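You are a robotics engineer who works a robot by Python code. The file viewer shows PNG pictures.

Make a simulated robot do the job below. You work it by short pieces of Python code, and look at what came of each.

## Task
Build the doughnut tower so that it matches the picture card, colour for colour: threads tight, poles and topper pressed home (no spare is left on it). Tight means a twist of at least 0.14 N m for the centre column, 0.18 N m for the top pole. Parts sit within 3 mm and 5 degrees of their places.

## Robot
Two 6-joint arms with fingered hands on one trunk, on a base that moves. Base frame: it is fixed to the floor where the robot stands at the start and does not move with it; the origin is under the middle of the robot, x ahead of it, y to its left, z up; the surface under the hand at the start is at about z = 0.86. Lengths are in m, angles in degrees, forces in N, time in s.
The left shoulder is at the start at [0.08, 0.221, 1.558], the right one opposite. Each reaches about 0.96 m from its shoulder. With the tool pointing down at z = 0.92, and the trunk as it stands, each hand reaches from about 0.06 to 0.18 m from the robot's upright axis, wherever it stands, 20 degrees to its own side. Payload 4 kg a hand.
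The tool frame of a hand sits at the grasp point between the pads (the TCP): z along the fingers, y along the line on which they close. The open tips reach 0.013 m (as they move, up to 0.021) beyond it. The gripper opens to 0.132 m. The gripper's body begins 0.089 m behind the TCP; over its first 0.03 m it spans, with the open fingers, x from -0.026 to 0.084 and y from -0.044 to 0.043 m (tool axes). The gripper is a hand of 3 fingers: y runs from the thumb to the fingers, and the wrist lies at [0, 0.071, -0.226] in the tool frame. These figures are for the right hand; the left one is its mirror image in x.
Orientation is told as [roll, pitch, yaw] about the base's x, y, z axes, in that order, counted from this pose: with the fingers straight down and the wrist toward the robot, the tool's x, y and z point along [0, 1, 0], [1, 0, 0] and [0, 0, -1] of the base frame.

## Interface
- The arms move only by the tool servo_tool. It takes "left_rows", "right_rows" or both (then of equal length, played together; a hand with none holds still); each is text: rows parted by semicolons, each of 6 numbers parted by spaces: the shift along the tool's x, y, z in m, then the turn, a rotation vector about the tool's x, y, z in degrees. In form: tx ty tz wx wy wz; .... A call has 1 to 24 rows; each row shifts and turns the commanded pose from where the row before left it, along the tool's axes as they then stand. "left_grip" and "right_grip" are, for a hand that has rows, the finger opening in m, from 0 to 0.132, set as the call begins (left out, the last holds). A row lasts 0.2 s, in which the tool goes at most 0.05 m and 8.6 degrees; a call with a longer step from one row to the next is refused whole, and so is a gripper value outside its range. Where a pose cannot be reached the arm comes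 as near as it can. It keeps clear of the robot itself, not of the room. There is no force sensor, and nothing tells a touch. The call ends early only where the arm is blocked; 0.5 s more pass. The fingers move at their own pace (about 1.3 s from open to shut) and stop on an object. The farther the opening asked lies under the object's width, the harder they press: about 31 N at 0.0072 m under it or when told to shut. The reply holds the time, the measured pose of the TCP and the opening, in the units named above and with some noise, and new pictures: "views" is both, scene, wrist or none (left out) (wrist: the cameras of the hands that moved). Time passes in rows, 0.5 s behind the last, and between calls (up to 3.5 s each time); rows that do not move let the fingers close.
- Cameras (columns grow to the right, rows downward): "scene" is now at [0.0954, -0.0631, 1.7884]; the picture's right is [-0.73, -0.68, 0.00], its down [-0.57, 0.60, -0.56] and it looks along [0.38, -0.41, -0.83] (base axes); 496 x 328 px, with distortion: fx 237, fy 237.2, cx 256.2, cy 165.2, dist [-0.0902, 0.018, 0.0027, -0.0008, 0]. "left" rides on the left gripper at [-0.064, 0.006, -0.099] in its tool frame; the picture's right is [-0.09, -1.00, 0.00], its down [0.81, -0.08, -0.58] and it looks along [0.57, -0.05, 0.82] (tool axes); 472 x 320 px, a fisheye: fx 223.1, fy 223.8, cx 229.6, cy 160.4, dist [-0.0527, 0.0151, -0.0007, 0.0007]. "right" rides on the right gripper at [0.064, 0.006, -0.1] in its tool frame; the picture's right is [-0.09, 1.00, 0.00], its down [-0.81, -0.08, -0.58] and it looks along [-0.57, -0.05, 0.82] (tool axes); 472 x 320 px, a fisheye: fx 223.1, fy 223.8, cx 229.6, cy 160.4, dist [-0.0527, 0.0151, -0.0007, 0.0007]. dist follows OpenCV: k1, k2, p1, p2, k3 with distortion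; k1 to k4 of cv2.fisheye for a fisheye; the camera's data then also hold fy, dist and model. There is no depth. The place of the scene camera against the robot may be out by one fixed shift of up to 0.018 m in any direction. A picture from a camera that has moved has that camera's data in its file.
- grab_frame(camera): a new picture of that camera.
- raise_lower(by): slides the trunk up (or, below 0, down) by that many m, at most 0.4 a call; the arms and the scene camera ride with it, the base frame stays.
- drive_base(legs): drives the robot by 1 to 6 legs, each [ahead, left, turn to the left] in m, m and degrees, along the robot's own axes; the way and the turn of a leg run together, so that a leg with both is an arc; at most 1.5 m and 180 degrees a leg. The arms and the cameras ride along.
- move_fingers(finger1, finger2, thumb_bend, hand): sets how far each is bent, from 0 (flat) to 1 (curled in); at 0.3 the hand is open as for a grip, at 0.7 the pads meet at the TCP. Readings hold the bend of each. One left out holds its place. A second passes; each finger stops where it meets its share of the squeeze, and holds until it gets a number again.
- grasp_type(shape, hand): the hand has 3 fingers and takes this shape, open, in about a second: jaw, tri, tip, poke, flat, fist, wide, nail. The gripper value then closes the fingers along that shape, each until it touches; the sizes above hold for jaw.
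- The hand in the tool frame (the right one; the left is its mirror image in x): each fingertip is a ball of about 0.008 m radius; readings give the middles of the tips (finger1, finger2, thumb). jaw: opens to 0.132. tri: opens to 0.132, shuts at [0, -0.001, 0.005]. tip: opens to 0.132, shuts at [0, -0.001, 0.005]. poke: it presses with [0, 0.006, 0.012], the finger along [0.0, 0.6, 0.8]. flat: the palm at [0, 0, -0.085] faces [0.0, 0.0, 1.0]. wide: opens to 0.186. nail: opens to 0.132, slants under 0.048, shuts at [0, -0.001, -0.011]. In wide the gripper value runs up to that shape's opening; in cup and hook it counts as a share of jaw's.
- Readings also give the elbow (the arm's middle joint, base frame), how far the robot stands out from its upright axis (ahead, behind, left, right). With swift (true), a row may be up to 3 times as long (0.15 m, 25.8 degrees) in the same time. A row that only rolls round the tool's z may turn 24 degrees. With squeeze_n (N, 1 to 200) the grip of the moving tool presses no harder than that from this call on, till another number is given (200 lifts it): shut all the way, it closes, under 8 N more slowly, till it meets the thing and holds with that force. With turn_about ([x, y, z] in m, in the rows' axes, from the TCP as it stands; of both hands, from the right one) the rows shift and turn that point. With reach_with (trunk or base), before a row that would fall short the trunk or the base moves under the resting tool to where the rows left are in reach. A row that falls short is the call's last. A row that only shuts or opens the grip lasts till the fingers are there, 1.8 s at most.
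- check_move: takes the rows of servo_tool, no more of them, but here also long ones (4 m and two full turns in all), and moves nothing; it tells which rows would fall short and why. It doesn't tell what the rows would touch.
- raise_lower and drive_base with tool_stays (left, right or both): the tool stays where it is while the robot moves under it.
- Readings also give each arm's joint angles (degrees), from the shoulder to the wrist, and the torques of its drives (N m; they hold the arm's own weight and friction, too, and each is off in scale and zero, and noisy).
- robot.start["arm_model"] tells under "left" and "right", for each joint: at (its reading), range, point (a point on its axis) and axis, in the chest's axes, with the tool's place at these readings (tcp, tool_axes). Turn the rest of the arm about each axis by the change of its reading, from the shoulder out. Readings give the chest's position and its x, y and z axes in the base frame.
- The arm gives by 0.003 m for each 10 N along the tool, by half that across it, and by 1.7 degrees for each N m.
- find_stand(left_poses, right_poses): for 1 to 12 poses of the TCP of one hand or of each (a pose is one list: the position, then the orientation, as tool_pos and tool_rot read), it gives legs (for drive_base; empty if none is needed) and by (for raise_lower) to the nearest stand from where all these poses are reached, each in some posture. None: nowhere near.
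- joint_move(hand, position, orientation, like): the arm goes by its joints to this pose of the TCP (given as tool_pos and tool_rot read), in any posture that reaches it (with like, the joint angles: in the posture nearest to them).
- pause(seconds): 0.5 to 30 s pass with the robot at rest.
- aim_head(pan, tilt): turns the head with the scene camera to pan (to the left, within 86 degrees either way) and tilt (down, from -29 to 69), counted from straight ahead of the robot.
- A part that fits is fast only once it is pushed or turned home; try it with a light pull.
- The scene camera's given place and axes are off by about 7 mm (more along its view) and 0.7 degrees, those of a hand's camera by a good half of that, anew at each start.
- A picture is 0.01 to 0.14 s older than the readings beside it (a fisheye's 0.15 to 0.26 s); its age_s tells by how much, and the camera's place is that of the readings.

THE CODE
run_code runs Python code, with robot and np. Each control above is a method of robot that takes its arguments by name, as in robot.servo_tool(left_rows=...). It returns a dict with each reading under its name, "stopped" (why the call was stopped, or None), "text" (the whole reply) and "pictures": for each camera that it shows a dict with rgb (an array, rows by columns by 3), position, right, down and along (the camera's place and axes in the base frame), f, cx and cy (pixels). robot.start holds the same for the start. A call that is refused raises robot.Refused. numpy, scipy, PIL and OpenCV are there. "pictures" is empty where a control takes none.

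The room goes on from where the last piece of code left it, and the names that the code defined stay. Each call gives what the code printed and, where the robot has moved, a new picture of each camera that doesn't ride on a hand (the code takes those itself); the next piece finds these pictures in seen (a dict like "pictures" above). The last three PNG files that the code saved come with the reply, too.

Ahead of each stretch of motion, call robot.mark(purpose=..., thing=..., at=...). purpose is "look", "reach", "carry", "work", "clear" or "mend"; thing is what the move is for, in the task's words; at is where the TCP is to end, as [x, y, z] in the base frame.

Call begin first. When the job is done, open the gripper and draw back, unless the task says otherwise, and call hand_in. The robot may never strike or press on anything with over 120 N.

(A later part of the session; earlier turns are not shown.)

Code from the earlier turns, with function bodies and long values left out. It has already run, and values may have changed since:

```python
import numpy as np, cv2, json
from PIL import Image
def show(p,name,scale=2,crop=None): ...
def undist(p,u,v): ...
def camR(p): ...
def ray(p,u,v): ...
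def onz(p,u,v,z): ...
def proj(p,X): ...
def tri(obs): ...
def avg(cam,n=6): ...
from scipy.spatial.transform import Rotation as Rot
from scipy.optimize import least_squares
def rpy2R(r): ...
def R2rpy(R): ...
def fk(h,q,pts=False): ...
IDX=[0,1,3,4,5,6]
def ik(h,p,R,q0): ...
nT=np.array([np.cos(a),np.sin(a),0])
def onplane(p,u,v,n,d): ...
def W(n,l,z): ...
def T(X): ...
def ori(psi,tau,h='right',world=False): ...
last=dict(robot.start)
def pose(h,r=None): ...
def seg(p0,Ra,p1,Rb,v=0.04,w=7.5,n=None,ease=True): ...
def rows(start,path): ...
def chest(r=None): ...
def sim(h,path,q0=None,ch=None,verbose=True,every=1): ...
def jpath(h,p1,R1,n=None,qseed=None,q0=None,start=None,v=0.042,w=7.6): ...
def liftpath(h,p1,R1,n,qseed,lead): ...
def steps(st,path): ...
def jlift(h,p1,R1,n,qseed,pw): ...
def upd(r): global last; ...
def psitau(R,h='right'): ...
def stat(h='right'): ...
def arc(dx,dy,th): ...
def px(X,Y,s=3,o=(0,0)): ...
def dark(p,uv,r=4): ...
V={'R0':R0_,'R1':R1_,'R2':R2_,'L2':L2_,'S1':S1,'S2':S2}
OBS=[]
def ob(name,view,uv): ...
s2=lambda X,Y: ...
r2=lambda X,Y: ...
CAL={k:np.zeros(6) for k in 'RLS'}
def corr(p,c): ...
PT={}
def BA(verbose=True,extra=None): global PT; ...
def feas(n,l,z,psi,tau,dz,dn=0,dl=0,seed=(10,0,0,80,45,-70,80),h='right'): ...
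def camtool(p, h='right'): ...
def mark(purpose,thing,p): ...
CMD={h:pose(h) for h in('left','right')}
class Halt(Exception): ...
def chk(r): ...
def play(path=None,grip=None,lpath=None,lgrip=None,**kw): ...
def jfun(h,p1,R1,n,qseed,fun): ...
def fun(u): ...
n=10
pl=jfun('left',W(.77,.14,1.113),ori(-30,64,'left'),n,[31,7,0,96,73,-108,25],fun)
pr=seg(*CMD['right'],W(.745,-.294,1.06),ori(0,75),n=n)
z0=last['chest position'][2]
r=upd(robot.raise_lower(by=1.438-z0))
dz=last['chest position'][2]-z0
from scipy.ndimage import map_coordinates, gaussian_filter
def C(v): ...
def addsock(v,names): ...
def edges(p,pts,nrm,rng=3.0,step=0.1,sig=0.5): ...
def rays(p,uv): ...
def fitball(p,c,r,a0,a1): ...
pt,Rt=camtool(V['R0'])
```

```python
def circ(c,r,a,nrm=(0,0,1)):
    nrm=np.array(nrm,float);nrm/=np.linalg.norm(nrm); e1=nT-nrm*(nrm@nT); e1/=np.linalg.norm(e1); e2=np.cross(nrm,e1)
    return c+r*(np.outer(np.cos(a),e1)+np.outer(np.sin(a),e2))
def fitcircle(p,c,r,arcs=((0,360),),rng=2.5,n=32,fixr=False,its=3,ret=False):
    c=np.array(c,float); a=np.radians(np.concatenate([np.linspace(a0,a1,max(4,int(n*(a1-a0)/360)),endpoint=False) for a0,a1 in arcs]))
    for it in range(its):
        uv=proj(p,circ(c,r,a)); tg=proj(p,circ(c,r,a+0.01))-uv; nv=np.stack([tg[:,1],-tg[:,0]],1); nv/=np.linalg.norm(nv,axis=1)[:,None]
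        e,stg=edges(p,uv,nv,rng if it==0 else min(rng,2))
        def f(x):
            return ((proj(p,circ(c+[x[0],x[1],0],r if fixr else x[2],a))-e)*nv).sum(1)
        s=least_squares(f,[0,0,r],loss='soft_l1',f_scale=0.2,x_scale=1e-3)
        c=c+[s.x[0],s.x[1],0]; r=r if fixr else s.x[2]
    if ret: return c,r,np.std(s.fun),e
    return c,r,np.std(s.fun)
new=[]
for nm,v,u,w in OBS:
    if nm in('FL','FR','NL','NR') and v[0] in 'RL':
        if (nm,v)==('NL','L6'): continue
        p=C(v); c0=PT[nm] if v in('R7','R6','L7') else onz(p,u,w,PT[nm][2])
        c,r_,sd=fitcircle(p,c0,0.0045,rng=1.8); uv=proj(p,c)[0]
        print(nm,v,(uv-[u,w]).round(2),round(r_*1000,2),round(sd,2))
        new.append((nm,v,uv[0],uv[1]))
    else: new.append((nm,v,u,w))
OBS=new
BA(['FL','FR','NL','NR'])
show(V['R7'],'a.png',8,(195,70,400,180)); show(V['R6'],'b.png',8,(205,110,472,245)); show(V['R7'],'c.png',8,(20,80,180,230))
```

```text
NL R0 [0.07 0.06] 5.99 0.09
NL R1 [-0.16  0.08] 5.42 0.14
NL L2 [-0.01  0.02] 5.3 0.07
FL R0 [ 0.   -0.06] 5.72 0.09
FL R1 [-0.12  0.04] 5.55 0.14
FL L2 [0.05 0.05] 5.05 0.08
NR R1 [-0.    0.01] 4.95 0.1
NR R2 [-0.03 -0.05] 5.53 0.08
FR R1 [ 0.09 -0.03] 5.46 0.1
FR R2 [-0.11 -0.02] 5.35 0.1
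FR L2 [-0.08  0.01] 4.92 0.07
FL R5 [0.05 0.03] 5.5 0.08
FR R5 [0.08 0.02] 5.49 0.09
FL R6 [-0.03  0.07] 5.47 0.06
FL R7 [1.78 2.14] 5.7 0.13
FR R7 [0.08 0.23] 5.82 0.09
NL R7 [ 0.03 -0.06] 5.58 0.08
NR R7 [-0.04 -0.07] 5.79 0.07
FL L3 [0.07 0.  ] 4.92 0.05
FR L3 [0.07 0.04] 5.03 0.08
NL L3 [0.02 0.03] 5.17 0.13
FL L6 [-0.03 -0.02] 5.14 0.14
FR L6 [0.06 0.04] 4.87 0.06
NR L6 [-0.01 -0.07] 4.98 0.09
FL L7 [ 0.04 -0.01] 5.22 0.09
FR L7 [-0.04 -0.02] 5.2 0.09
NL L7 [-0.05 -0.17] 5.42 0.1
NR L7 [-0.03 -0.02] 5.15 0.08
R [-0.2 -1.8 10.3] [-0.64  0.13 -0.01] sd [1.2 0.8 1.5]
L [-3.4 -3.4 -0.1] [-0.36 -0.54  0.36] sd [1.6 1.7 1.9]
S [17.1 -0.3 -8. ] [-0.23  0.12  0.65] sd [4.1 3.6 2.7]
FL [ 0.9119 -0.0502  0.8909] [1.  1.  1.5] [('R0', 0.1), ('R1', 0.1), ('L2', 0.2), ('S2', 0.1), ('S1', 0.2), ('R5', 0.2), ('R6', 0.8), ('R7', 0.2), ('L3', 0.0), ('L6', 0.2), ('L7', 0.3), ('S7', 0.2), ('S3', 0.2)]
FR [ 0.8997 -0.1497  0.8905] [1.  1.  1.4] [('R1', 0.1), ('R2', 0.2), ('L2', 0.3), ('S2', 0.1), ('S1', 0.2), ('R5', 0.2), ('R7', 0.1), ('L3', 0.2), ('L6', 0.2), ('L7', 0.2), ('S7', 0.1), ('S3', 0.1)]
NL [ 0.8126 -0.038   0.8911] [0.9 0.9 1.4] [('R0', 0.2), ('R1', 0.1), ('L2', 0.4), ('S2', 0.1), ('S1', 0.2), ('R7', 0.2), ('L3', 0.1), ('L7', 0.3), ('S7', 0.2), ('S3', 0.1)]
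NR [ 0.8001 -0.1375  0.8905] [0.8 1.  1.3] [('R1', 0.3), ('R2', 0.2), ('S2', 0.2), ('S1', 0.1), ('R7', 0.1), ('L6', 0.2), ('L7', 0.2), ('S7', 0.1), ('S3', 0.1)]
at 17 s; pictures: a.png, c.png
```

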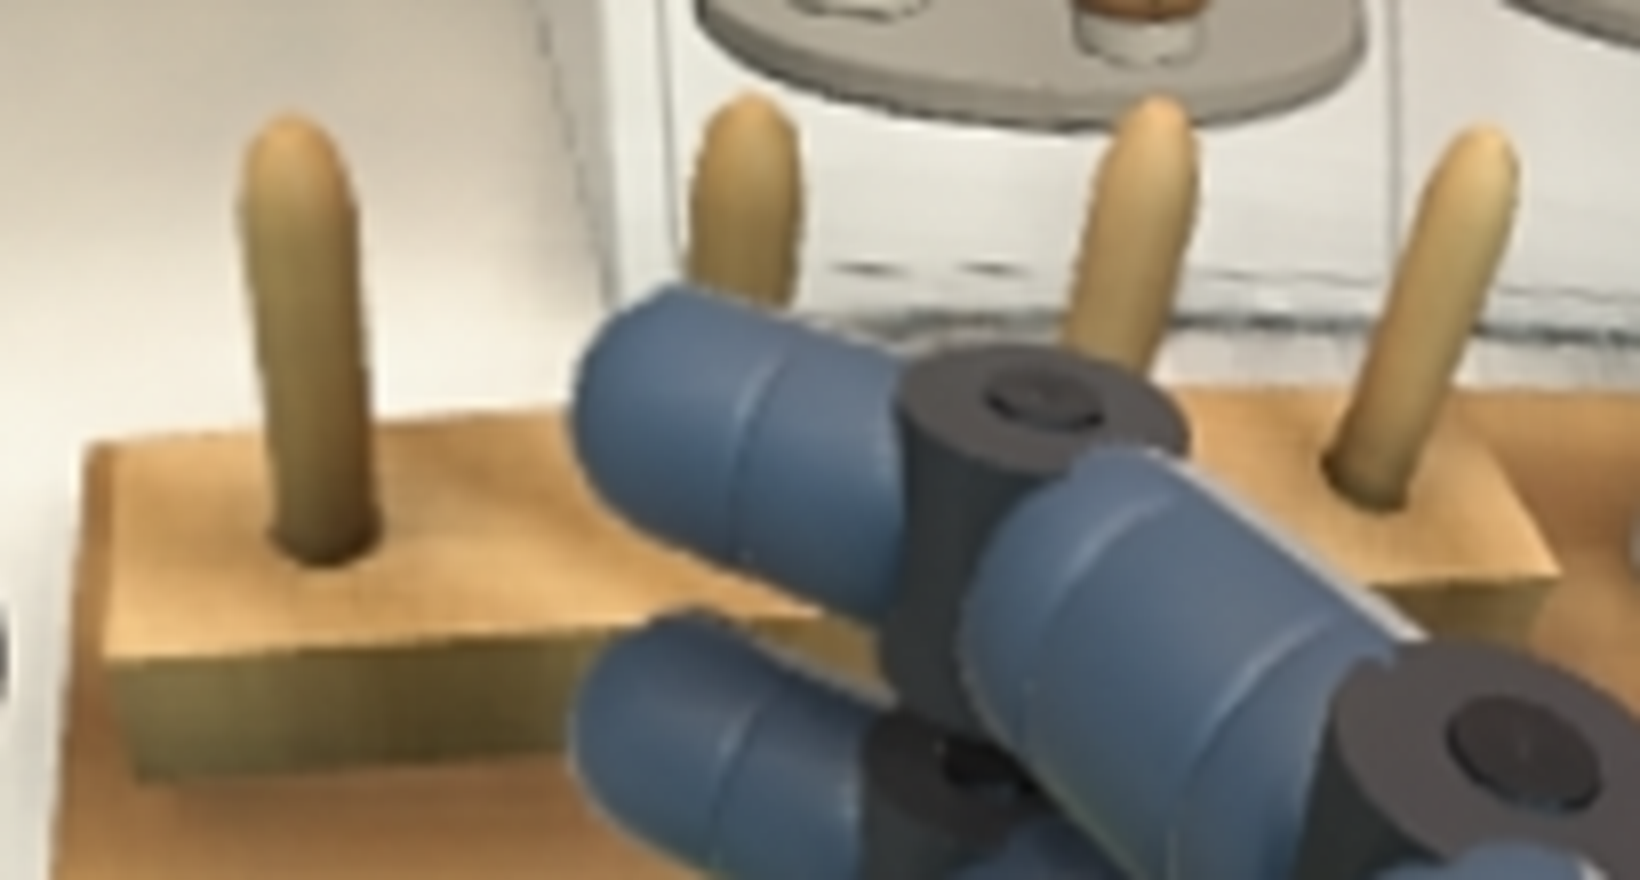

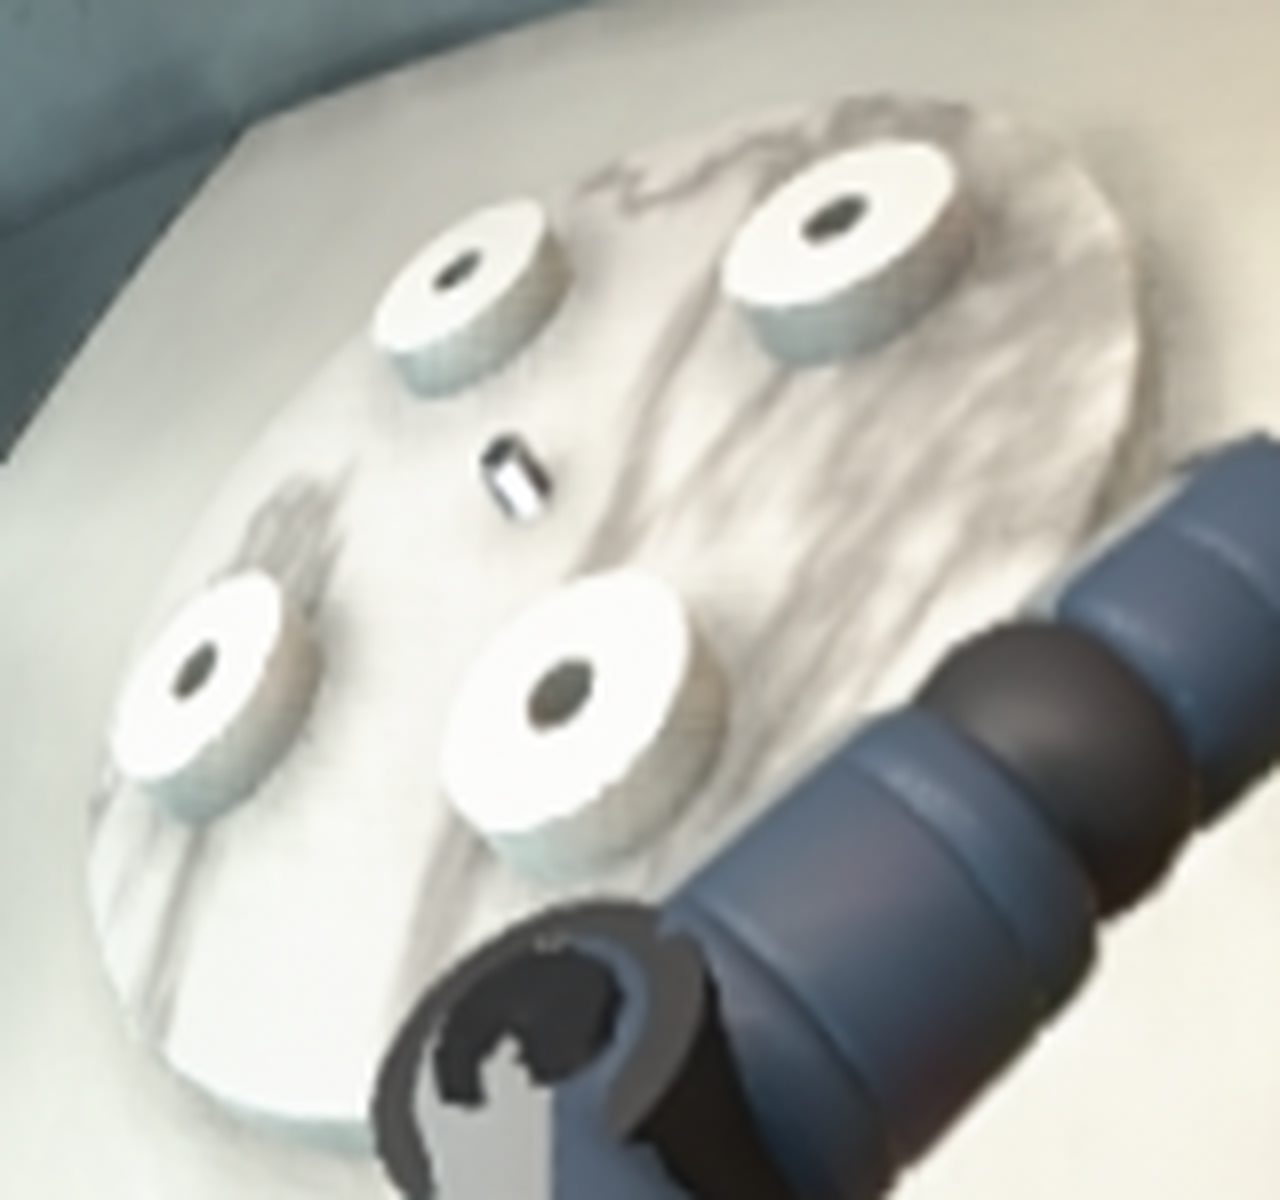

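```python
a7=lambda X,Y:px(X,Y,8,(195,70)); c7=lambda X,Y:px(X,Y,8,(20,80))
ob('rackFL','R7',a7(104,660)); ob('trayBL','R7',a7(86,443)); ob('rackFR','R7',a7(1562,573)); ob('rackFR','R2',r2(932,548)); ob('rackFL','R6',px(667,627)); ob('trayBL','R6',px(652,535))
ob('rackFLb','R7',a7(138,782)); ob('rackFLb','R2',r2(132,838)); ob('rackFLb','R6',px(672,646))
ob('stud','R7',c7(498,452)); ob('stud','L7',px(985,295)); ob('stud','R1',px(729,291)); ob('stud','L3',px(1003,466))
ob('tabBL','R7',px(154,286)); ob('tabBL','R6',px(202,367)); ob('tabBL','L7',px(356,221)); ob('trayBL','L7',px(1104,261))
ob('hub','R6',px(1360,572)); ob('hub','R5',px(1148,420)); ob('coltop','R6',px(1224,426)); ob('colstud','R6',px(1247,380)); ob('tptop','R6',px(1286,558)); ob('coltop','R7',px(1322,219))
ob('tpbase','R7',px(1307,537))
for nm,uv in [('p1top',a7(292,125)),('p2top',a7(752,102)),('p3top',a7(1163,105)),('p4top',a7(1487,133))]: ob(nm,'R7',uv)
ob('p1top','R6',px(718,506))
BA()
def cylsil(p,c,ax,r,ts):
    X=c+np.outer(ts,ax); d=X-p['position']; dp=d-np.outer(d@ax,ax); L=np.linalg.norm(dp,axis=1)[:,None]; dp/=L; e=np.cross(dp,ax)
    s=r/L; return [X+r*(sg*e*np.sqrt(1-s*s)-dp*s) for sg in(1,-1)]
def fitcyl(views,c,r,ax=(0,0,1),fixr=False,tiltsd=0.03,possd=0.01,rng=3,its=3,draw=None,sides=(0,1)):
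    # views: list of (cam, t0, t1)
    c=np.array(c,float); ax=np.array(ax,float); c00=c.copy(); ax00=ax.copy()
    for it in range(its):
        E=[]
        for p,t0,t1 in views:
            ts=np.linspace(t0,t1,12)
            for k in sides:
                uv=proj(p,cylsil(p,c,ax,r,ts)[k]); tg=proj(p,cylsil(p,c,ax,r,ts+1e-3)[k])-uv; nv=np.stack([tg[:,1],-tg[:,0]],1); nv/=np.linalg.norm(nv,axis=1)[:,None]
                e,stg=edges(p,uv,nv,rng if it==0 else min(rng,2)); E.append((p,rays(p,e),np.clip(stg/10,0.1,1),e))
        def un(x):
            a=ax00+np.array([x[2],x[3],0]); return c00+[x[0],x[1],0],a/np.linalg.norm(a),(r if fixr else x[4])
        def f(x):
            cc,a,rr=un(x); o=[]
            for p,D,w,_ in E:
                nn=np.cross(D,a); nn/=np.linalg.norm(nn,axis=1)[:,None]
                o.append((np.abs(nn@(cc-p['position']))-rr)/np.linalg.norm(cc-p['position'])*p['f']*w/0.3)
            return np.concatenate(o+[x[2:4]/tiltsd,x[:2]/possd])
        s=least_squares(f,[*(c-c00)[:2],*(ax/ax[2]*ax00[2]-ax00)[:2],r],loss='soft_l1',x_scale=1e-3); c,ax,r=un(s.x)
    if draw is not None: draw.extend([(p,e) for p,D,w,e in E])
    return c,ax,r,np.std(s.fun)*0.3
POLE={}
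for i,vs in [(1,['R7','R6','R2','R3','R1']),(2,['R2','R3','R5','R1']),(3,['R2','R3','R5','R1']),(4,['R7','R2','R3','R1'])]:
    c=PT['p%dtop'%i].copy(); c[2]=0.915
    vv=[(C(v),-0.015,0.015) for v in vs]
    if i in(2,3): vv.append((C('R7'),0.012,0.018))
    c,ax,r_,sd=fitcyl(vv,c,0.0055,rng=2.5); POLE[i]=c
    print(i,T(c),np.degrees(T(ax)[:2]),r_,sd)
```

```text
R [-0.8 -1.  11.2] [-0.54  0.22 -0.01] sd [1.1 0.7 1.3]
L [-3.1 -2.  -0.7] [-0.24 -0.49  0.31] sd [1.5 1.5 1.7]
S [15.8  1.2 -6.3] [-0.17  0.21  0.66] sd [3.9 3.5 2.5]
FL [ 0.9117 -0.051   0.8906] [1.  0.9 1.4] [('R0', 0.0), ('R1', 0.3), ('L2', 0.3), ('S2', 0.1), ('S1', 0.2), ('R5', 0.1), ('R6', 0.4), ('R7', 0.3), ('L3', 0.1), ('L6', 0.1), ('L7', 0.2), ('S7', 0.2), ('S3', 0.2)]
FR [ 0.8991 -0.1502  0.8908] [1.  0.9 1.3] [('R1', 0.2), ('R2', 0.2), ('L2', 0.4), ('S2', 0.1), ('S1', 0.2), ('R5', 0.1), ('R7', 0.7), ('L3', 0.1), ('L6', 0.3), ('L7', 0.1), ('S7', 0.1), ('S3', 0.1)]
NL [ 0.8122 -0.0389  0.8908] [0.9 0.9 1.3] [('R0', 0.3), ('R1', 0.3), ('L2', 0.4), ('S2', 0.1), ('S1', 0.3), ('R7', 0.3), ('L3', 0.2), ('L7', 0.3), ('S7', 0.2), ('S3', 0.1)]
NR [ 0.7995 -0.1381  0.8907] [0.8 0.9 1.3] [('R1', 0.5), ('R2', 0.3), ('S2', 0.2), ('S1', 0.2), ('R7', 0.2), ('L6', 0.2), ('L7', 0.1), ('S7', 0.1), ('S3', 0.0)]
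c4 [ 0.6389 -0.5471  0.8896] [1.4 3.  3.1] [('R1', 0.1), ('S1', 0.1), ('S2', 0.1)]
c4f [ 0.5608 -0.5487  0.8899] [1.2 2.9 3.1] [('R1', 0.1), ('S1', 0.3), ('S2', 0.3)]
c6 [ 0.6366 -0.7057  0.8907] [1.5 4.2 3.5] [('R1', 0.1), ('S2', 0.1)]
cardBL [ 0.8881 -0.3425  0.8692] [1.6 1.4 2.3] [('R2', 0.4), ('S2', 0.4), ('L2', 0.3)]
colstud [ 0.8198 -0.5134  0.9988] [1.6 2.9 2.3] [('R2', 0.4), ('R1', 0.4), ('R6', 0.1)]
coltop [ 0.8165 -0.5106  0.9749] [1.1 1.7 1.5] [('R2', 0.3), ('R1', 0.6), ('S2', 0.2), ('R6', 0.3), ('R7', 0.4)]
g0 [ 0.728  -0.3099  0.892 ] [0.9 1.1 1.7] [('R2', 0.2), ('S1', 0.5), ('R1', 0.4), ('L2', 0.4)]
g2 [ 0.5631 -0.3886  0.8873] [1.1 1.3 3.4] [('R2', 0.0), ('S1', 0.0)]
hub [ 0.765  -0.6644  0.9027] [1.2 3.  2.5] [('R1', 0.2), ('S2', 0.2), ('S1', 0.3), ('R6', 0.3), ('R5', 0.5)]
k1 [ 0.6419 -0.3088  0.8909] [0.9 1.1 1.9] [('R2', 0.1), ('S1', 0.3), ('S2', 0.1), ('L2', 0.1)]
k2 [ 0.6411 -0.3882  0.8931] [0.9 1.3 2.2] [('R2', 0.2), ('S1', 0.4), ('L2', 0.2)]
k3 [ 0.6403 -0.4684  0.8893] [1.  2.  3.9] [('R2', 0.1), ('S1', 0.3), ('S2', 0.4)]
k5 [ 0.6383 -0.6266  0.8904] [1.4 3.4 3.2] [('R1', 0.0), ('S1', 0.2), ('S2', 0.2)]
p1top [ 0.8199 -0.2956  0.9466] [1.1 1.  1.4] [('R2', 0.3), ('R1', 0.9), ('R7', 0.2), ('R6', 0.4)]
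p2top [ 0.8194 -0.3405  0.9467] [1.3 1.2 1.5] [('R2', 0.2), ('R1', 0.8), ('R7', 0.3)]
p3top [ 0.8185 -0.3855  0.9474] [1.3 1.4 1.5] [('R2', 0.3), ('R1', 0.7), ('R7', 0.2)]
p4top [ 0.8189 -0.4312  0.9465] [1.2 1.5 1.5] [('R2', 0.1), ('R1', 0.2), ('R7', 0.2)]
rackFL [ 0.8008 -0.27    0.8934] [1.3 0.9 1.8] [('R2', 0.4), ('R1', 0.9), ('R7', 0.5), ('R6', 0.7)]
rackFLb [ 0.8018 -0.27    0.8708] [1.8 0.9 2.7] [('R7', 0.3), ('R2', 0.1), ('R6', 0.3)]
rackFR [ 0.8007 -0.4574  0.8917] [1.2 1.9 2. ] [('R7', 0.1), ('R2', 0.1)]
shelfBY [ 1.0717 -0.1916  1.3074] [11.8  4.5  7.3] [('S1', 0.1), ('S2', 0.1)]
shelfFL [0.817  0.1862 1.2979] [5.4 2.3 4.7] [('S1', 0.2), ('S2', 0.2)]
shelfFR [ 0.7951 -0.8494  1.2972] [ 6.9 14.9  9.2] [('S1', 0.1), ('S2', 0.1)]
shelfYb [ 0.8078 -0.1887  1.2788] [6.  3.  5.7] [('S1', 0.1), ('S2', 0.1)]
shelfYt [ 0.802  -0.1885  1.2992] [5.9 3.1 5.5] [('S1', 0.1), ('S2', 0.1)]
stud [ 0.8564 -0.0935  0.888 ] [1.  1.  1.4] [('R7', 0.5), ('L7', 0.2), ('R1', 0.8), ('L3', 0.5)]
tabBL [1.0996 0.2028 0.8593] [2.4 1.4 2.1] [('S1', 0.6), ('S2', 0.3), ('R1', 0.1), ('L2', 0.9), ('R2', 0.5), ('R7', 0.3), ('R6', 0.2), ('L7', 0.4)]
tabFL [0.5348 0.2127 0.8374] [3.8 2.5 8.7] [('S1', 0.2), ('S2', 0.2)]
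tpbase [ 0.7507 -0.5086  0.8849] [1.  1.8 1.9] [('R2', 0.1), ('R1', 0.8), ('S2', 0.2), ('S1', 0.7), ('R7', 0.5)]
tptop [ 0.753  -0.5105  0.9707] [1.1 2.5 2.4] [('R2', 0.3), ('R1', 0.6), ('R6', 0.4)]
trayBL [ 0.8633 -0.2607  0.8698] [1.1 1.  1.5] [('R2', 0.2), ('R1', 0.4), ('S2', 0.5), ('S1', 0.4), ('L2', 0.6), ('R7', 0.8), ('R6', 0.4), ('L7', 0.9)]
trayBR [ 0.8593 -0.7591  0.8666] [ 8.  13.3 15.9] [('S2', 0.0), ('S1', 0.0)]
trayFL [ 0.5259 -0.2588  0.8633] [0.9 1.4 1.7] [('R0', 0.3), ('R1', 0.4), ('S2', 0.3), ('S1', 0.4)]
w1 [ 0.5635 -0.3076  0.891 ] [1.1 1.7 2.4] [('S1', 0.1), ('S2', 0.2), ('L2', 0.1)]
w5 [ 0.5602 -0.6253  0.8909] [1.4 3.6 3.3] [('R1', 0.1), ('S2', 0.1)]
1 [ 0.8193 -0.2954  0.915 ] [-0.16    0.1341] 0.00581323452397219 0.6014298779541265
2 [ 0.8187 -0.3407  0.915 ] [-1.3579 -1.0489] 0.005906216499666017 0.44769490500890113
3 [ 0.8177 -0.3853  0.915 ] [-2.6411 -0.6801] 0.005907670607154419 0.4516487879766499
4 [ 0.8149 -0.4287  0.915 ] [-0.559   1.1636] 0.005963478232467796 0.5285578827447823
at 17 s; pictures: none, as the robot has not moved
```

```python
def intool(v,uv,x):
    p=C(v); pt,Rt=camtool(V[v]); o=Rt.T@(p['position']-pt); d=Rt.T@ray(p,*uv); return o+d*(x-o[0])/d[0]
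print('cam in tool',camtool(V['R7'])[1].T@(C('R7')['position']-camtool(V['R7'])[0]))
print('f1 tip',intool('R7',(282.4,121.6),0.0125),'f2',intool('R7',(280.5,160.9),-0.0125),'th',intool('R7',(177.7,152),0))
print('f1 dist joint',intool('R7',px(975,360),0.0235),'mid',intool('R7',px(1155,490),0.025),'f2 dj',intool('R7',px(950,495),-0.0015))
print('th dj',intool('R7',px(455,520),0.0),'mid',intool('R7',px(258,622),0.012))
print('open f1',intool('R0',(364.7,118.25),0.0125),intool('R0',px(1158,377),0.0235),intool('R0',px(1230,510),0.025),'th',intool('R0',(101.7,159.2),0),intool('R0',px(215,638),0.012))
for v in [(.815,-.295,.921,-15,75),(.815,-.43,.921,-15,75),(.908,-.051,.921,15,75),(.908,-.051,.921,5,75),(.80,-.039,.921,15,75)]:
    cp0,cR0=chest(); q,e,el,wr=feas(*v,0); print(v,np.round(q[IDX]),round(e,1),el,wr)
```

```text
cam in tool [ 0.0584  0.0047 -0.0898]
f1 tip [0.0125 0.0255 0.0022] f2 [-0.0125  0.026   0.0055] th [ 0.     -0.0267  0.0027]
f1 dist joint [ 0.0235  0.0371 -0.0195] mid [ 0.025   0.0449 -0.0497] f2 dj [-0.0015  0.0386 -0.0141]
th dj [ 0.     -0.0368 -0.0132] mid [ 0.012  -0.051  -0.0465]
open f1 [0.0125 0.0724 0.0034] [ 0.0235  0.0635 -0.025 ] [ 0.025   0.0526 -0.0539] th [ 0.     -0.0752  0.0028] [ 0.012  -0.0571 -0.0495]
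(0.815, -0.295, 0.921, -15, 75) [ -9.  -8.  91.  74. -17.  23.] 0.0 [ 0.2559 -0.3615  1.0591] [ 0.5862 -0.3069  0.9794]
(0.815, -0.43, 0.921, -15, 75) [ 15.  -7.  90.  81. -40.  12.] 0.0 [ 0.2623 -0.3572  1.059 ] [ 0.5862 -0.4419  0.9794]
(0.908, -0.051, 0.921, 15, 75) [-22.  19.  58.  89. -33.   3.] 0.0 [ 0.4156 -0.2992  1.0937] [ 0.7158 -0.1757  0.9794]
(0.908, -0.051, 0.921, 5, 75) [-27.  19.  59.  92. -19.   3.] 0.0 [ 0.4077 -0.2886  1.0925] [ 0.6971 -0.1405  0.9794]
(0.8, -0.039, 0.921, 15, 75) [-30.   3.  79.  80. -26.  16.] 0.0 [ 0.3189 -0.3308  1.0633] [ 0.6078 -0.1637  0.9794]
at 17 s; pictures: none, as the robot has not moved
```

```python
GZ=0.004
def gp(G,psi,tau):
    R=ori(psi,tau); return np.array(G)-GZ*R[:,2],R
def go(p,R,grip=None,v=0.04,w=7.5,n=None,**kw):
    return play(seg(*CMD['right'],p,R,v,w,n),grip,**kw)
def hold(n=1): return [CMD['right']]*n
NV=[7]
def snap(cams='R',n=4):
    NV[0]+=1; out=[]
    for c in cams:
        k=c+str(NV[0]); V[k]=avg({'R':'right','L':'left','S':'scene'}[c],n); out.append(k)
    return out if len(out)>1 else out[0]
G=POLE[1].copy(); G[2]=0.920
p,R=gp(G,0,75)
mark('reach','first pole',p)
go(p,R,0.026,v=0.02)
stat(); print(last['right_fingertips'])
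k,l=snap('RL'); print(k)
c,ax,r_,sd=fitcyl([(C(k),-0.02,0.012),(C('R7'),-0.02,0.012),(C('R2'),-0.02,0.012)],G,0.0059); print(T(c),T(ax),r_,sd)
show(V[k],'a.png',3); show(V[l],'b.png',8,(340,40,472,150))
```

```text
right T [ 0.8149 -0.2953  0.9212] psi,tau,roll [ 0.1 75.   0. ] err mm [-0.6  0.2  0.2] deg [-0.   0.   0.1] gap 0.0259 q [1.3, -7.6, 0.0, 90.6, 80.8, -41.9, 12.0] chest z 1.4355 t 18.9
[[0.0128, 0.0206, 0.0048], [-0.0117, 0.0209, 0.0051], [-0.0003, -0.0223, 0.0041]]
R8
[ 0.8245 -0.2964  0.92  ] [ 0.0039 -0.0025  1.    ] 0.006159090405232225 0.6356497789175266
at 19 s; pictures: scene, a.png, b.png
```

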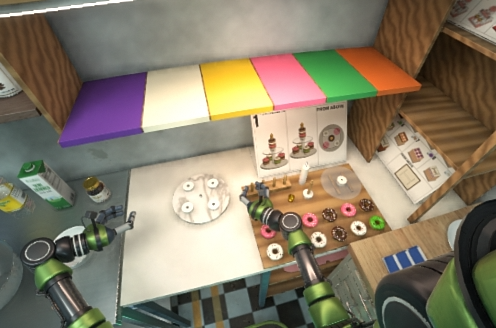

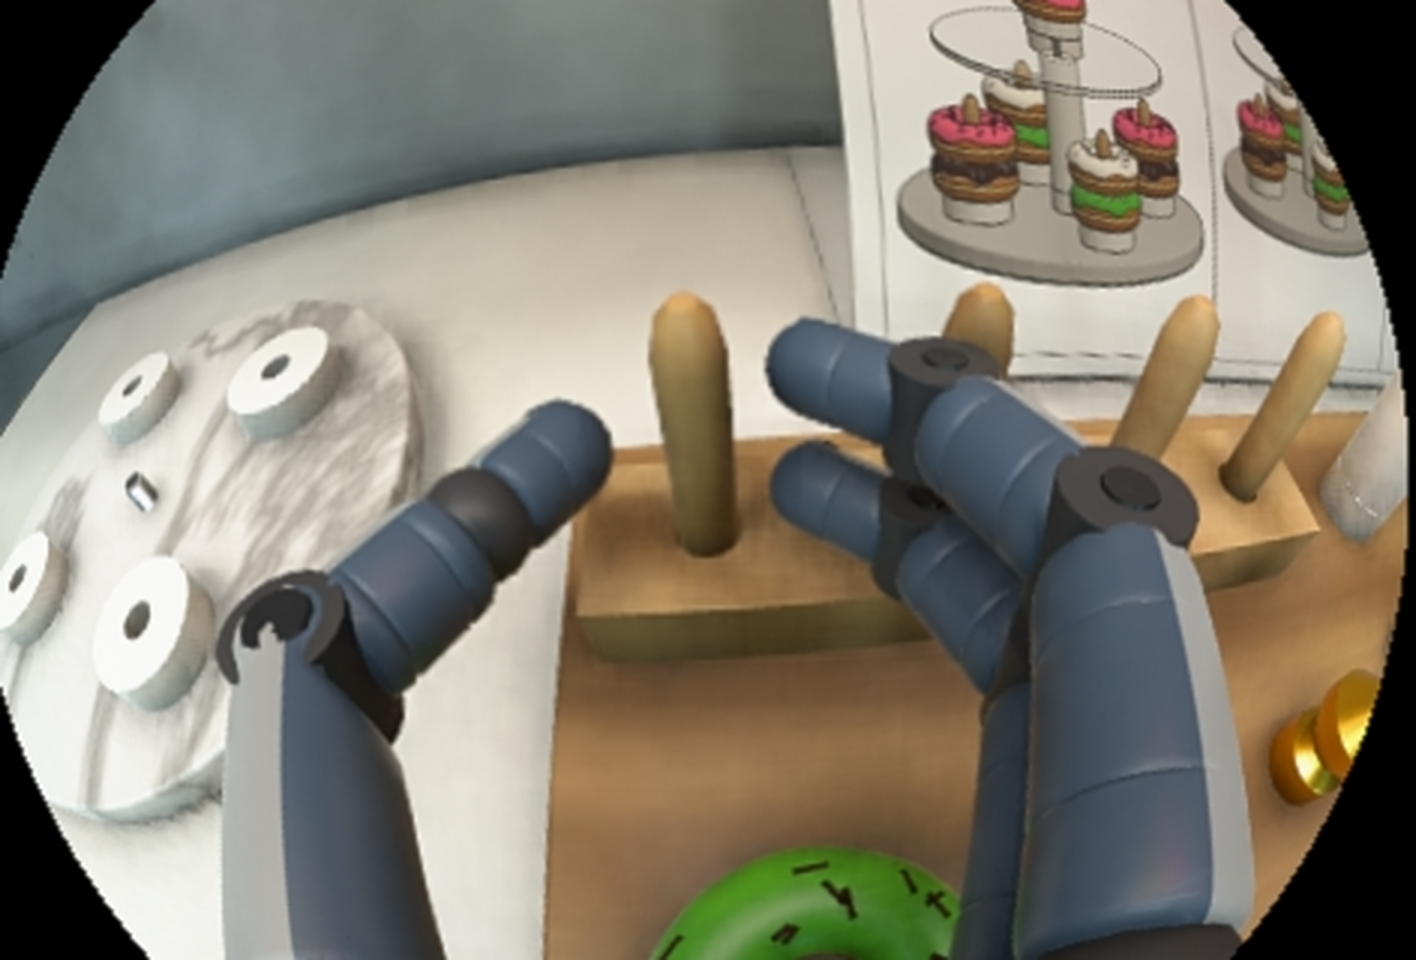

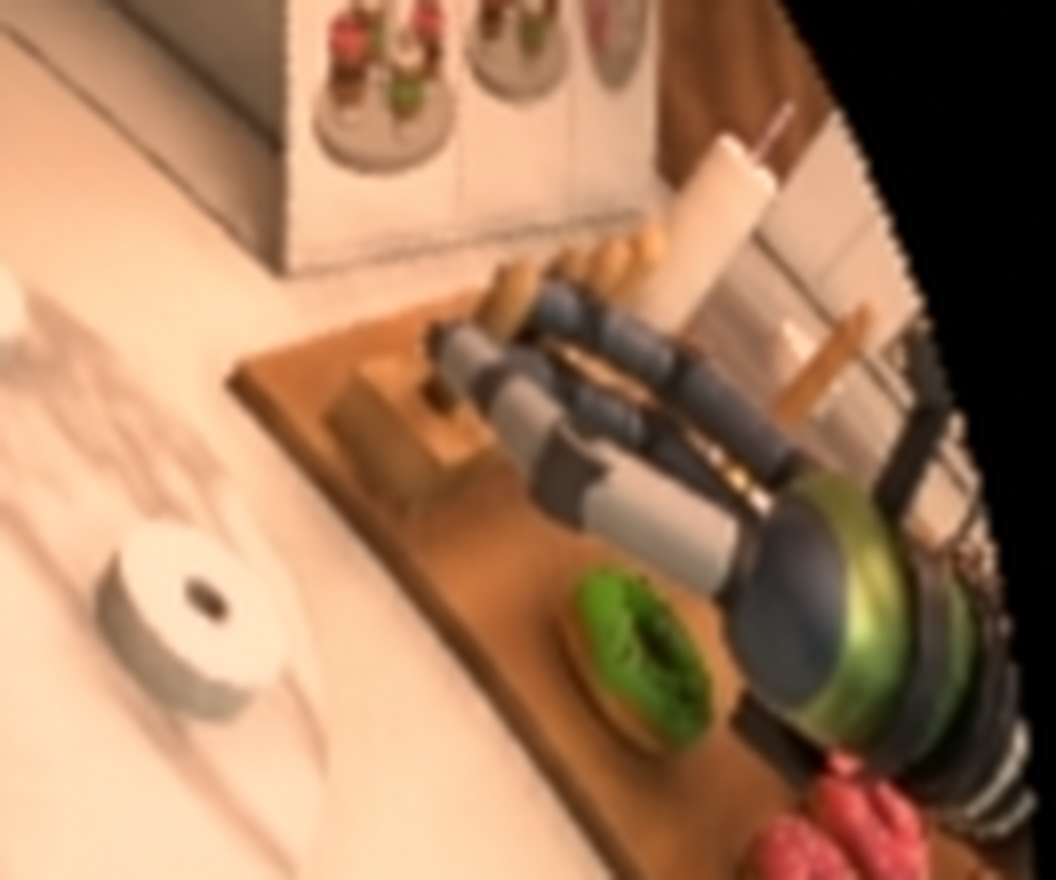

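```python
def addsock(v,names):
    p=C(v)
    for nm in names:
        c,r_,sd=fitcircle(p,PT[nm],0.0056,rng=2.5); uv=proj(p,c)[0]
        print(v,nm,(uv-proj(p,PT[nm])[0]).round(2),round(r_*1000,2),round(sd,2)); 
        if sd<0.3: ob(nm,v,uv)
addsock('R8',['FL','FR','NL','NR'])
ob('rackFL','R8',px(577,616)); ob('rackFLb','R8',px(597,659)); ob('rackFR','R8',px(1319,532))
for nm,uv in [('p1top',px(682,299)),('p2top',px(986,289)),('p3top',px(1201,300)),('p4top',px(1332,316))]: ob(nm,'R8',uv)
BA(['FL','FR','NL','NR','p1top','p2top','p3top','p4top','rackFL','rackFLb','rackFR'])
def overlay(p,name,scale,crop,curves=(),pts=()):
    im=np.asarray(p['rgb']).astype(np.uint8)[crop[1]:crop[3],crop[0]:crop[2]]
    im=np.array(Image.fromarray(im).resize((im.shape[1]*scale,im.shape[0]*scale),Image.LANCZOS))
    cols=[(255,0,0),(0,255,255),(255,0,255),(0,0,255),(255,255,0)]
    for i,X in enumerate(curves):
        uv=(proj(p,X)+0.5-crop[:2])*scale
        if len(uv)==1: cv2.drawMarker(im,tuple(int(x) for x in uv[0]),cols[i%5],cv2.MARKER_CROSS,12,1)
        else: cv2.polylines(im,[(uv*16).astype(np.int32)],False,cols[i%5],1,cv2.LINE_AA,4)
    for e in pts:
        for q in (np.atleast_2d(e)+0.5-crop[:2])*scale: cv2.circle(im,tuple(int(x) for x in q),2,(0,255,0),-1)
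    Image.fromarray(im).save(name)
A360=np.linspace(0,2*np.pi,60)
dr=[]
c,ax,r_,sd=fitcyl([(C('R8'),-0.022,0.012)],G,0.006,fixr=True,draw=dr,tiltsd=0.01); print(T(c),T(ax),r_,sd)
overlay(C('R8'),'a.png',8,(180,85,290,200),cylsil(C('R8'),G,np.array([0,0,1.]),0.006,np.linspace(-.028,.018,10))+[circ(np.r_[G[:2],0.892],0.007,A360)],[e for p,e in dr])
```

```text
R8 FL [1.21 0.26] 5.89 0.11
R8 FR [1.82 0.27] 5.79 0.09
R8 NL [ 1.48 -0.11] 5.83 0.12
R8 NR [ 2.06 -0.6 ] 5.93 0.07
R [-1.3 -1.1 10.8] [-0.5   0.28 -0.01] sd [1.  0.6 1.3]
L [-3.9 -2.1 -0.7] [-0.22 -0.47  0.29] sd [1.4 1.5 1.6]
S [15.6  1.2 -7.5] [-0.14  0.22  0.66] sd [3.9 3.5 2.4]
FL [ 0.9125 -0.0507  0.8902] [0.9 0.9 1.3] [('R0', 0.1), ('R1', 0.4), ('L2', 0.3), ('S2', 0.1), ('S1', 0.2), ('R5', 0.1), ('R6', 0.3), ('R7', 0.2), ('L3', 0.0), ('L6', 0.1), ('L7', 0.2), ('S7', 0.2), ('S3', 0.2), ('R8', 0.4)]
FR [ 0.8999 -0.1501  0.8902] [0.9 0.9 1.2] [('R1', 0.3), ('R2', 0.1), ('L2', 0.4), ('S2', 0.1), ('S1', 0.2), ('R5', 0.2), ('R7', 0.5), ('L3', 0.1), ('L6', 0.3), ('L7', 0.1), ('S7', 0.1), ('S3', 0.1), ('R8', 0.4)]
NL [ 0.8129 -0.0386  0.8903] [0.8 0.8 1.3] [('R0', 0.3), ('R1', 0.4), ('L2', 0.4), ('S2', 0.1), ('S1', 0.3), ('R7', 0.2), ('L3', 0.2), ('L7', 0.3), ('S7', 0.1), ('S3', 0.1), ('R8', 0.2)]
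NR [ 0.8002 -0.138   0.8903] [0.8 0.9 1.2] [('R1', 0.5), ('R2', 0.2), ('S2', 0.2), ('S1', 0.1), ('R7', 0.3), ('L6', 0.3), ('L7', 0.1), ('S7', 0.1), ('S3', 0.0), ('R8', 0.2)]
p1top [ 0.8203 -0.2958  0.9471] [1.1 1.  1.3] [('R2', 0.2), ('R1', 1.0), ('R7', 0.1), ('R6', 0.6), ('R8', 0.3)]
p2top [ 0.8195 -0.3406  0.9474] [1.1 1.1 1.3] [('R2', 0.2), ('R1', 0.9), ('R7', 0.1), ('R8', 0.1)]
p3top [ 0.8193 -0.3859  0.9473] [1.  1.2 1.3] [('R2', 0.4), ('R1', 0.7), ('R7', 0.4), ('R8', 0.1)]
p4top [ 0.8193 -0.4315  0.9469] [1.  1.3 1.3] [('R2', 0.1), ('R1', 0.2), ('R7', 0.1), ('R8', 0.0)]
rackFL [ 0.8022 -0.2701  0.8924] [1.  0.9 1.6] [('R2', 0.2), ('R1', 0.9), ('R7', 0.6), ('R6', 0.9), ('R8', 0.3)]
rackFLb [ 0.8033 -0.2695  0.8698] [1.3 0.9 2.1] [('R7', 0.6), ('R2', 0.2), ('R6', 0.3), ('R8', 0.5)]
rackFR [ 0.8    -0.4569  0.8926] [1.  1.5 1.6] [('R7', 0.3), ('R2', 0.5), ('R8', 0.5)]
[ 0.8221 -0.2963  0.92  ] [-0.0031  0.      1.    ] 0.006 0.1519203994966848
at 19 s; pictures: a.png
```

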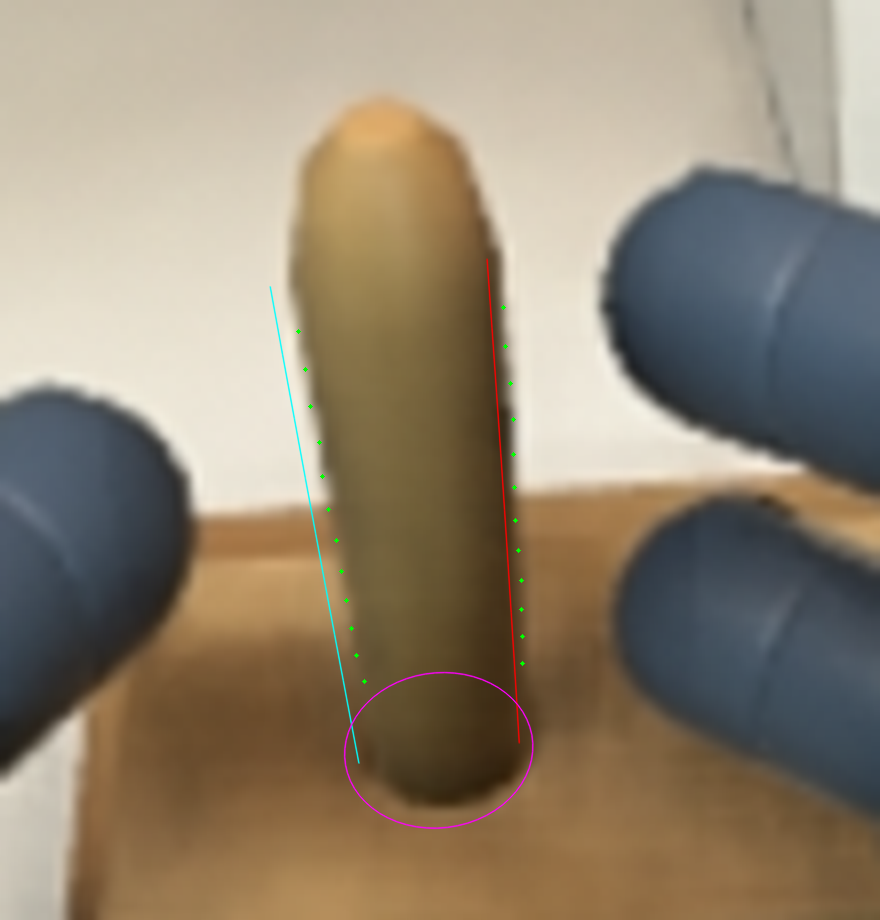

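```python
VC={}
import inspect
_BA_src_names=None
def BA(verbose=True,fix=False):
    global PT
    names=sorted({o[0] for o in OBS}); views=sorted({o[1] for o in OBS})
    for nm in names:
        if nm not in PT: PT[nm]=tri([(corr(V[v],CAL[v[0]]),u,w) for n_,v,u,w in OBS if n_==nm])[0]
    byv={v:np.array([(names.index(o[0]),o[2],o[3]) for o in OBS if o[1]==v]) for v in views}
    x0=np.r_[CAL['R'],CAL['L'],CAL['S'],np.concatenate([VC.get(v,np.zeros(6)) for v in views]),np.concatenate([PT[n] for n in names])]
    nv=18+6*len(views)
    from scipy.sparse import lil_matrix
    m=2*len(OBS)+nv; Sp=lil_matrix((m,len(x0))); i=0
    for j,v in enumerate(views):
        k='RLS'.index(v[0])
        for a in byv[v]:
            Sp[i:i+2,6*k:6*k+6]=1; Sp[i:i+2,18+6*j:24+6*j]=1; Sp[i:i+2,nv+3*int(a[0]):nv+3*int(a[0])+3]=1; i+=2
    for j in range(nv): Sp[i+j,j]=1
    sg=np.r_[[.003,.003,.008],[.006]*3,[.003,.003,.008],[.006]*3,[.01]*3,[.01]*3,np.tile([.0005]*3+[.0015]*3,len(views))]
    def f(x):
        X=x[nv:].reshape(-1,3); res=[]
        for j,v in enumerate(views):
            k='RLS'.index(v[0]); q=corr(V[v],x[6*k:6*k+6]+x[18+6*j:24+6*j]); a=byv[v]
            res.append(((proj(q,X[a[:,0].astype(int)])-a[:,1:])/0.35).ravel())
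        return np.concatenate(res+[x[:nv]/sg])
    from scipy.optimize._numdiff import approx_derivative
    r=least_squares(f,x0,jac=lambda x:approx_derivative(f,x,abs_step=1e-6,method='2-point',sparsity=Sp).toarray(),loss='soft_l1',f_scale=2,x_scale=0.001,max_nfev=25)
    for k,c in enumerate('RLS'): CAL[c]=r.x[6*k:6*k+6]
    for j,v in enumerate(views): VC[v]=r.x[18+6*j:24+6*j]
    sd=np.sqrt(np.diag(np.linalg.inv(r.jac.T@r.jac)))
    for i,nm in enumerate(names): PT[nm]=r.x[nv+3*i:nv+3*i+3]
    if verbose:
        for k,c in enumerate('RLS'): print(c,(CAL[c][:3]*1000).round(1),np.degrees(CAL[c][3:]).round(2),'sd',(sd[6*k:6*k+3]*1000).round(1))
        for i,nm in enumerate(names):
            if verbose is True or nm in verbose:
                print(nm,T(PT[nm]),(sd[nv+3*i:nv+3*i+3]*1000).round(1),[(v,round(float(np.linalg.norm(proj(C(v),PT[nm])[0]-[u,w])),1)) for n_,v,u,w in OBS if n_==nm][-6:])
def C(v): return corr(V[v],CAL[v[0]]+VC.get(v,0))
BA(['p1top','FL']); print({k:(v*1000).round(1) for k,v in VC.items() if k in('R6','R7','R8')})
print(T(camtool(V['R8'])[0]))
c,ax,r_,sd=fitcyl([(C('R8'),-0.022,0.012),(C('R7'),-0.022,0.012),(C('R2'),-0.02,0.012),(C('R3'),-0.02,0.012)],G,0.006,tiltsd=0.01); print(T(c),T(ax),r_,sd)
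G=W(0.8212,-0.2958,0.920); p,R=gp(G,0,75)
go(p,R,n=1)
play(hold(),0.0); stat(); print(last['right_fingertips'])
ka=snap('R')
mark('carry','first pole',W(.908,-.051,.921))
go(p+[0,0,0.045],R,v=0.015); stat(); print(last['right_fingertips'])
kb,lb=snap('RL')
show(V[ka],'a.png',5,(150,70,330,230)); show(V[kb],'b.png',5,(150,70,330,230)); show(V[lb],'c.png',8,(340,20,472,150))
```

```text
R [-0.7 -0.7 12. ] [-0.47  0.26 -0.03] sd [1.1 0.6 1.6]
L [-3.6 -1.8  0.9] [-0.19 -0.42  0.27] sd [1.5 1.5 2.1]
S [15.6  1.5 -5.6] [-0.14  0.23  0.65] sd [3.8 3.4 2.7]
FL [ 0.9128 -0.0513  0.8894] [1.1 1.  1.6] [('L3', 0.1), ('L6', 0.1), ('L7', 0.1), ('S7', 0.2), ('S3', 0.2), ('R8', 0.3)]
p1top [ 0.8208 -0.2962  0.9461] [1.2 1.1 1.5] [('R2', 0.2), ('R1', 1.0), ('R7', 0.1), ('R6', 0.5), ('R8', 0.2)]
{'R6': array([ 0.8, -0.7,  0.8,  2. ,  0.9, -0. ]), 'R7': array([-0. , -0.2,  0.4, -0.2, -0.2,  0.5]), 'R8': array([-0.5,  0.2, -0.7,  0.4, -1.3,  0.3])}
[ 0.8154 -0.2958  0.9204]
[ 0.8182 -0.2962  0.92  ] [-0.0018 -0.0024  1.    ] 0.005717705613412379 0.4925770105438298
right T [ 0.8164 -0.2953  0.9207] psi,tau,roll [ 0.1 74.9  0. ] err mm [-0.9  0.5 -0.3] deg [-0.   0.1  0.1] gap 0.0088 q [1.3, -7.3, 0.0, 90.4, 80.7, -41.9, 12.2] chest z 1.4355 t 20.8
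[[0.0122, 0.0086, 0.0044], [-0.0114, 0.011, 0.0047], [-0.0007, -0.0109, 0.0025]]
right T [ 0.8172 -0.2971  0.9677] psi,tau,roll [ 0.1 74.9  0. ] err mm [-0.1 -1.3  1.7] deg [-0.   0.1  0.1] gap 0.0 q [1.5, -8.4, 0.0, 99.2, 72.7, -43.9, 23.1] chest z 1.4355 t 22.3
[[0.0121, 0.0045, 0.0051], [-0.0126, 0.0032, 0.0054], [0.0002, -0.0075, 0.0027]]
at 23 s; pictures: scene, a.png, b.png, c.png
```

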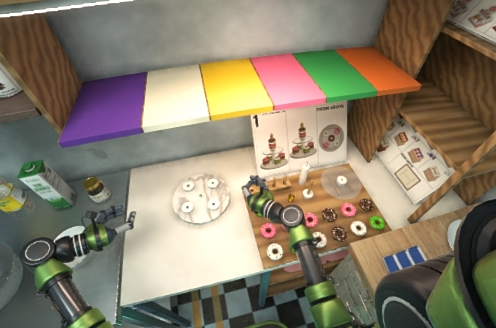

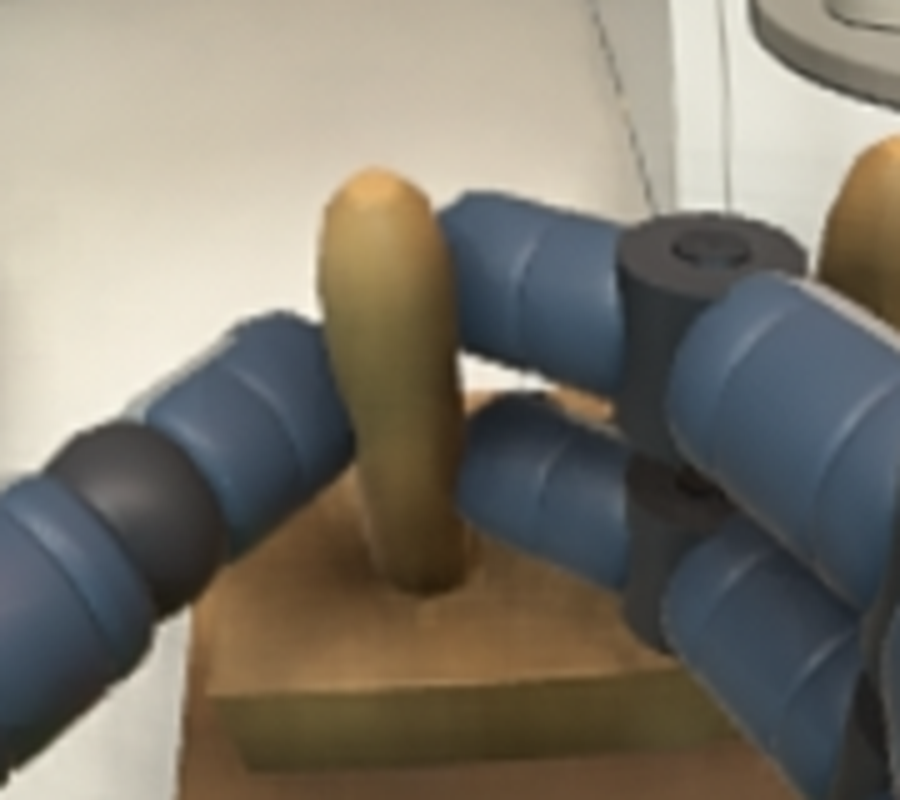

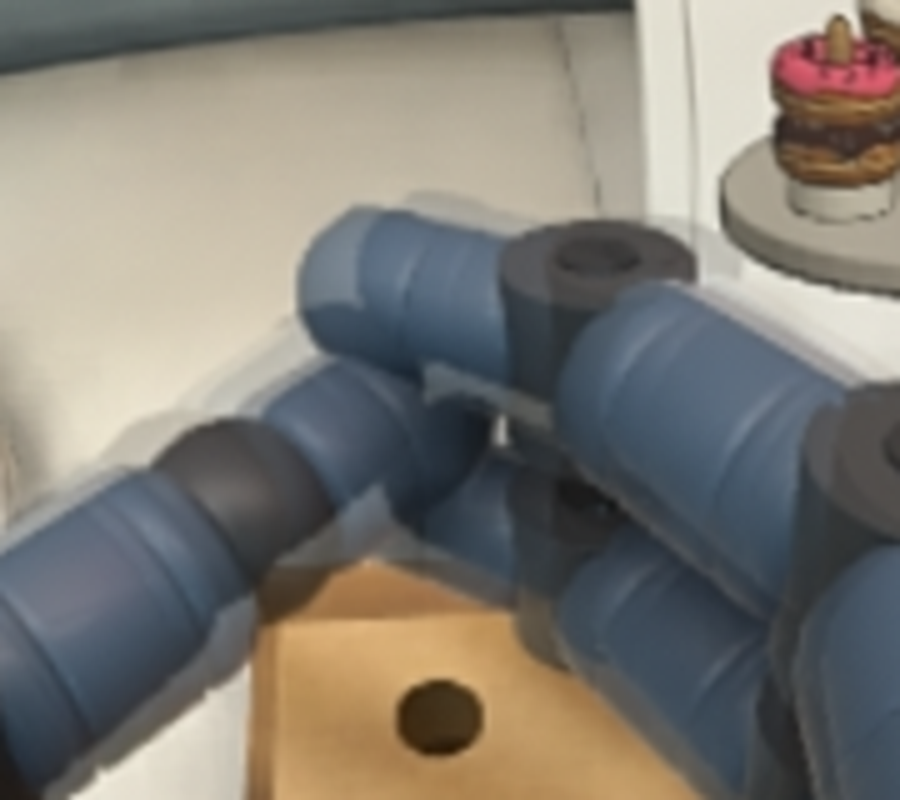

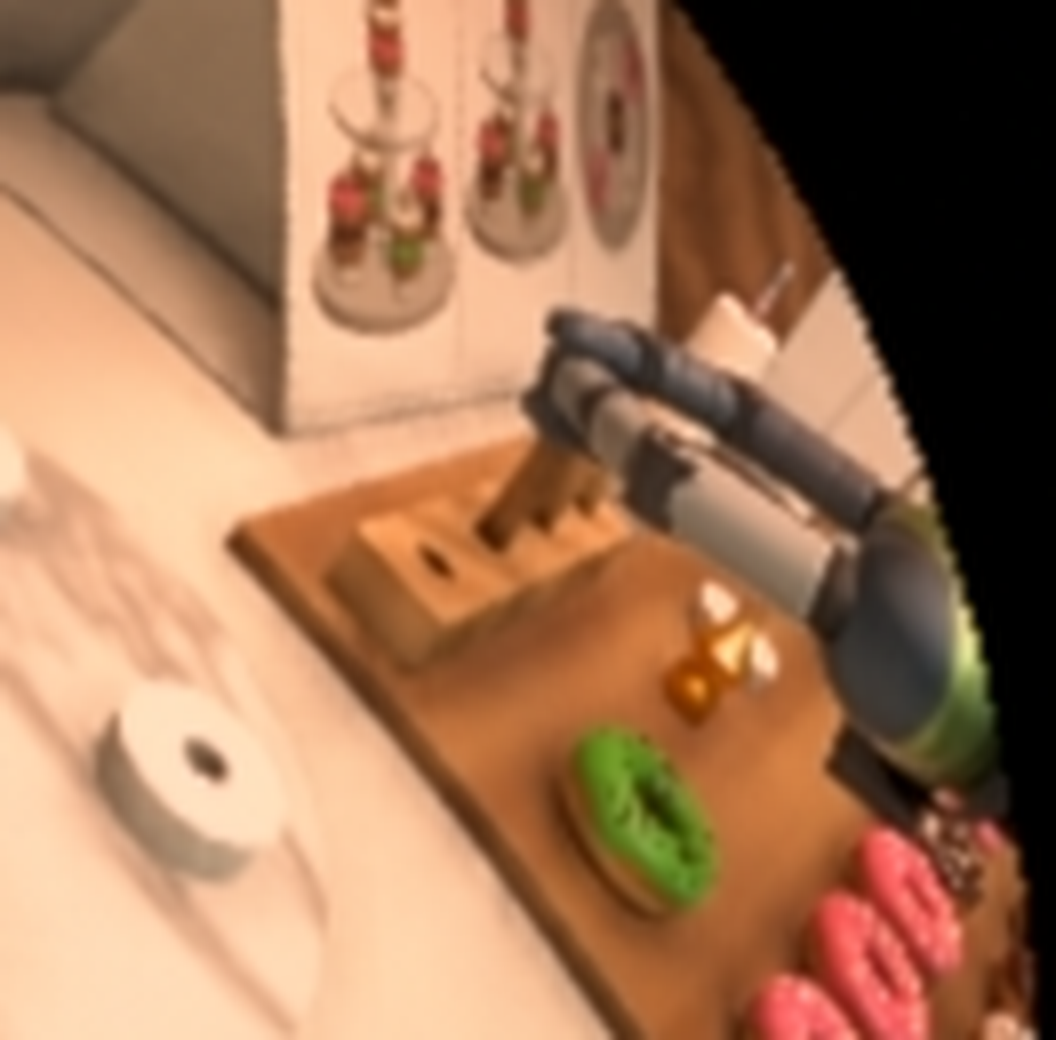

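```python
k,l,s_=snap('RLS',6); print(k)
show(V[k],'a.png',3); show(V[l],'b.png',3); show(V[s_],'c.png',3)
```

```text
R11
at 23 s; pictures: a.png, b.png, c.png
```

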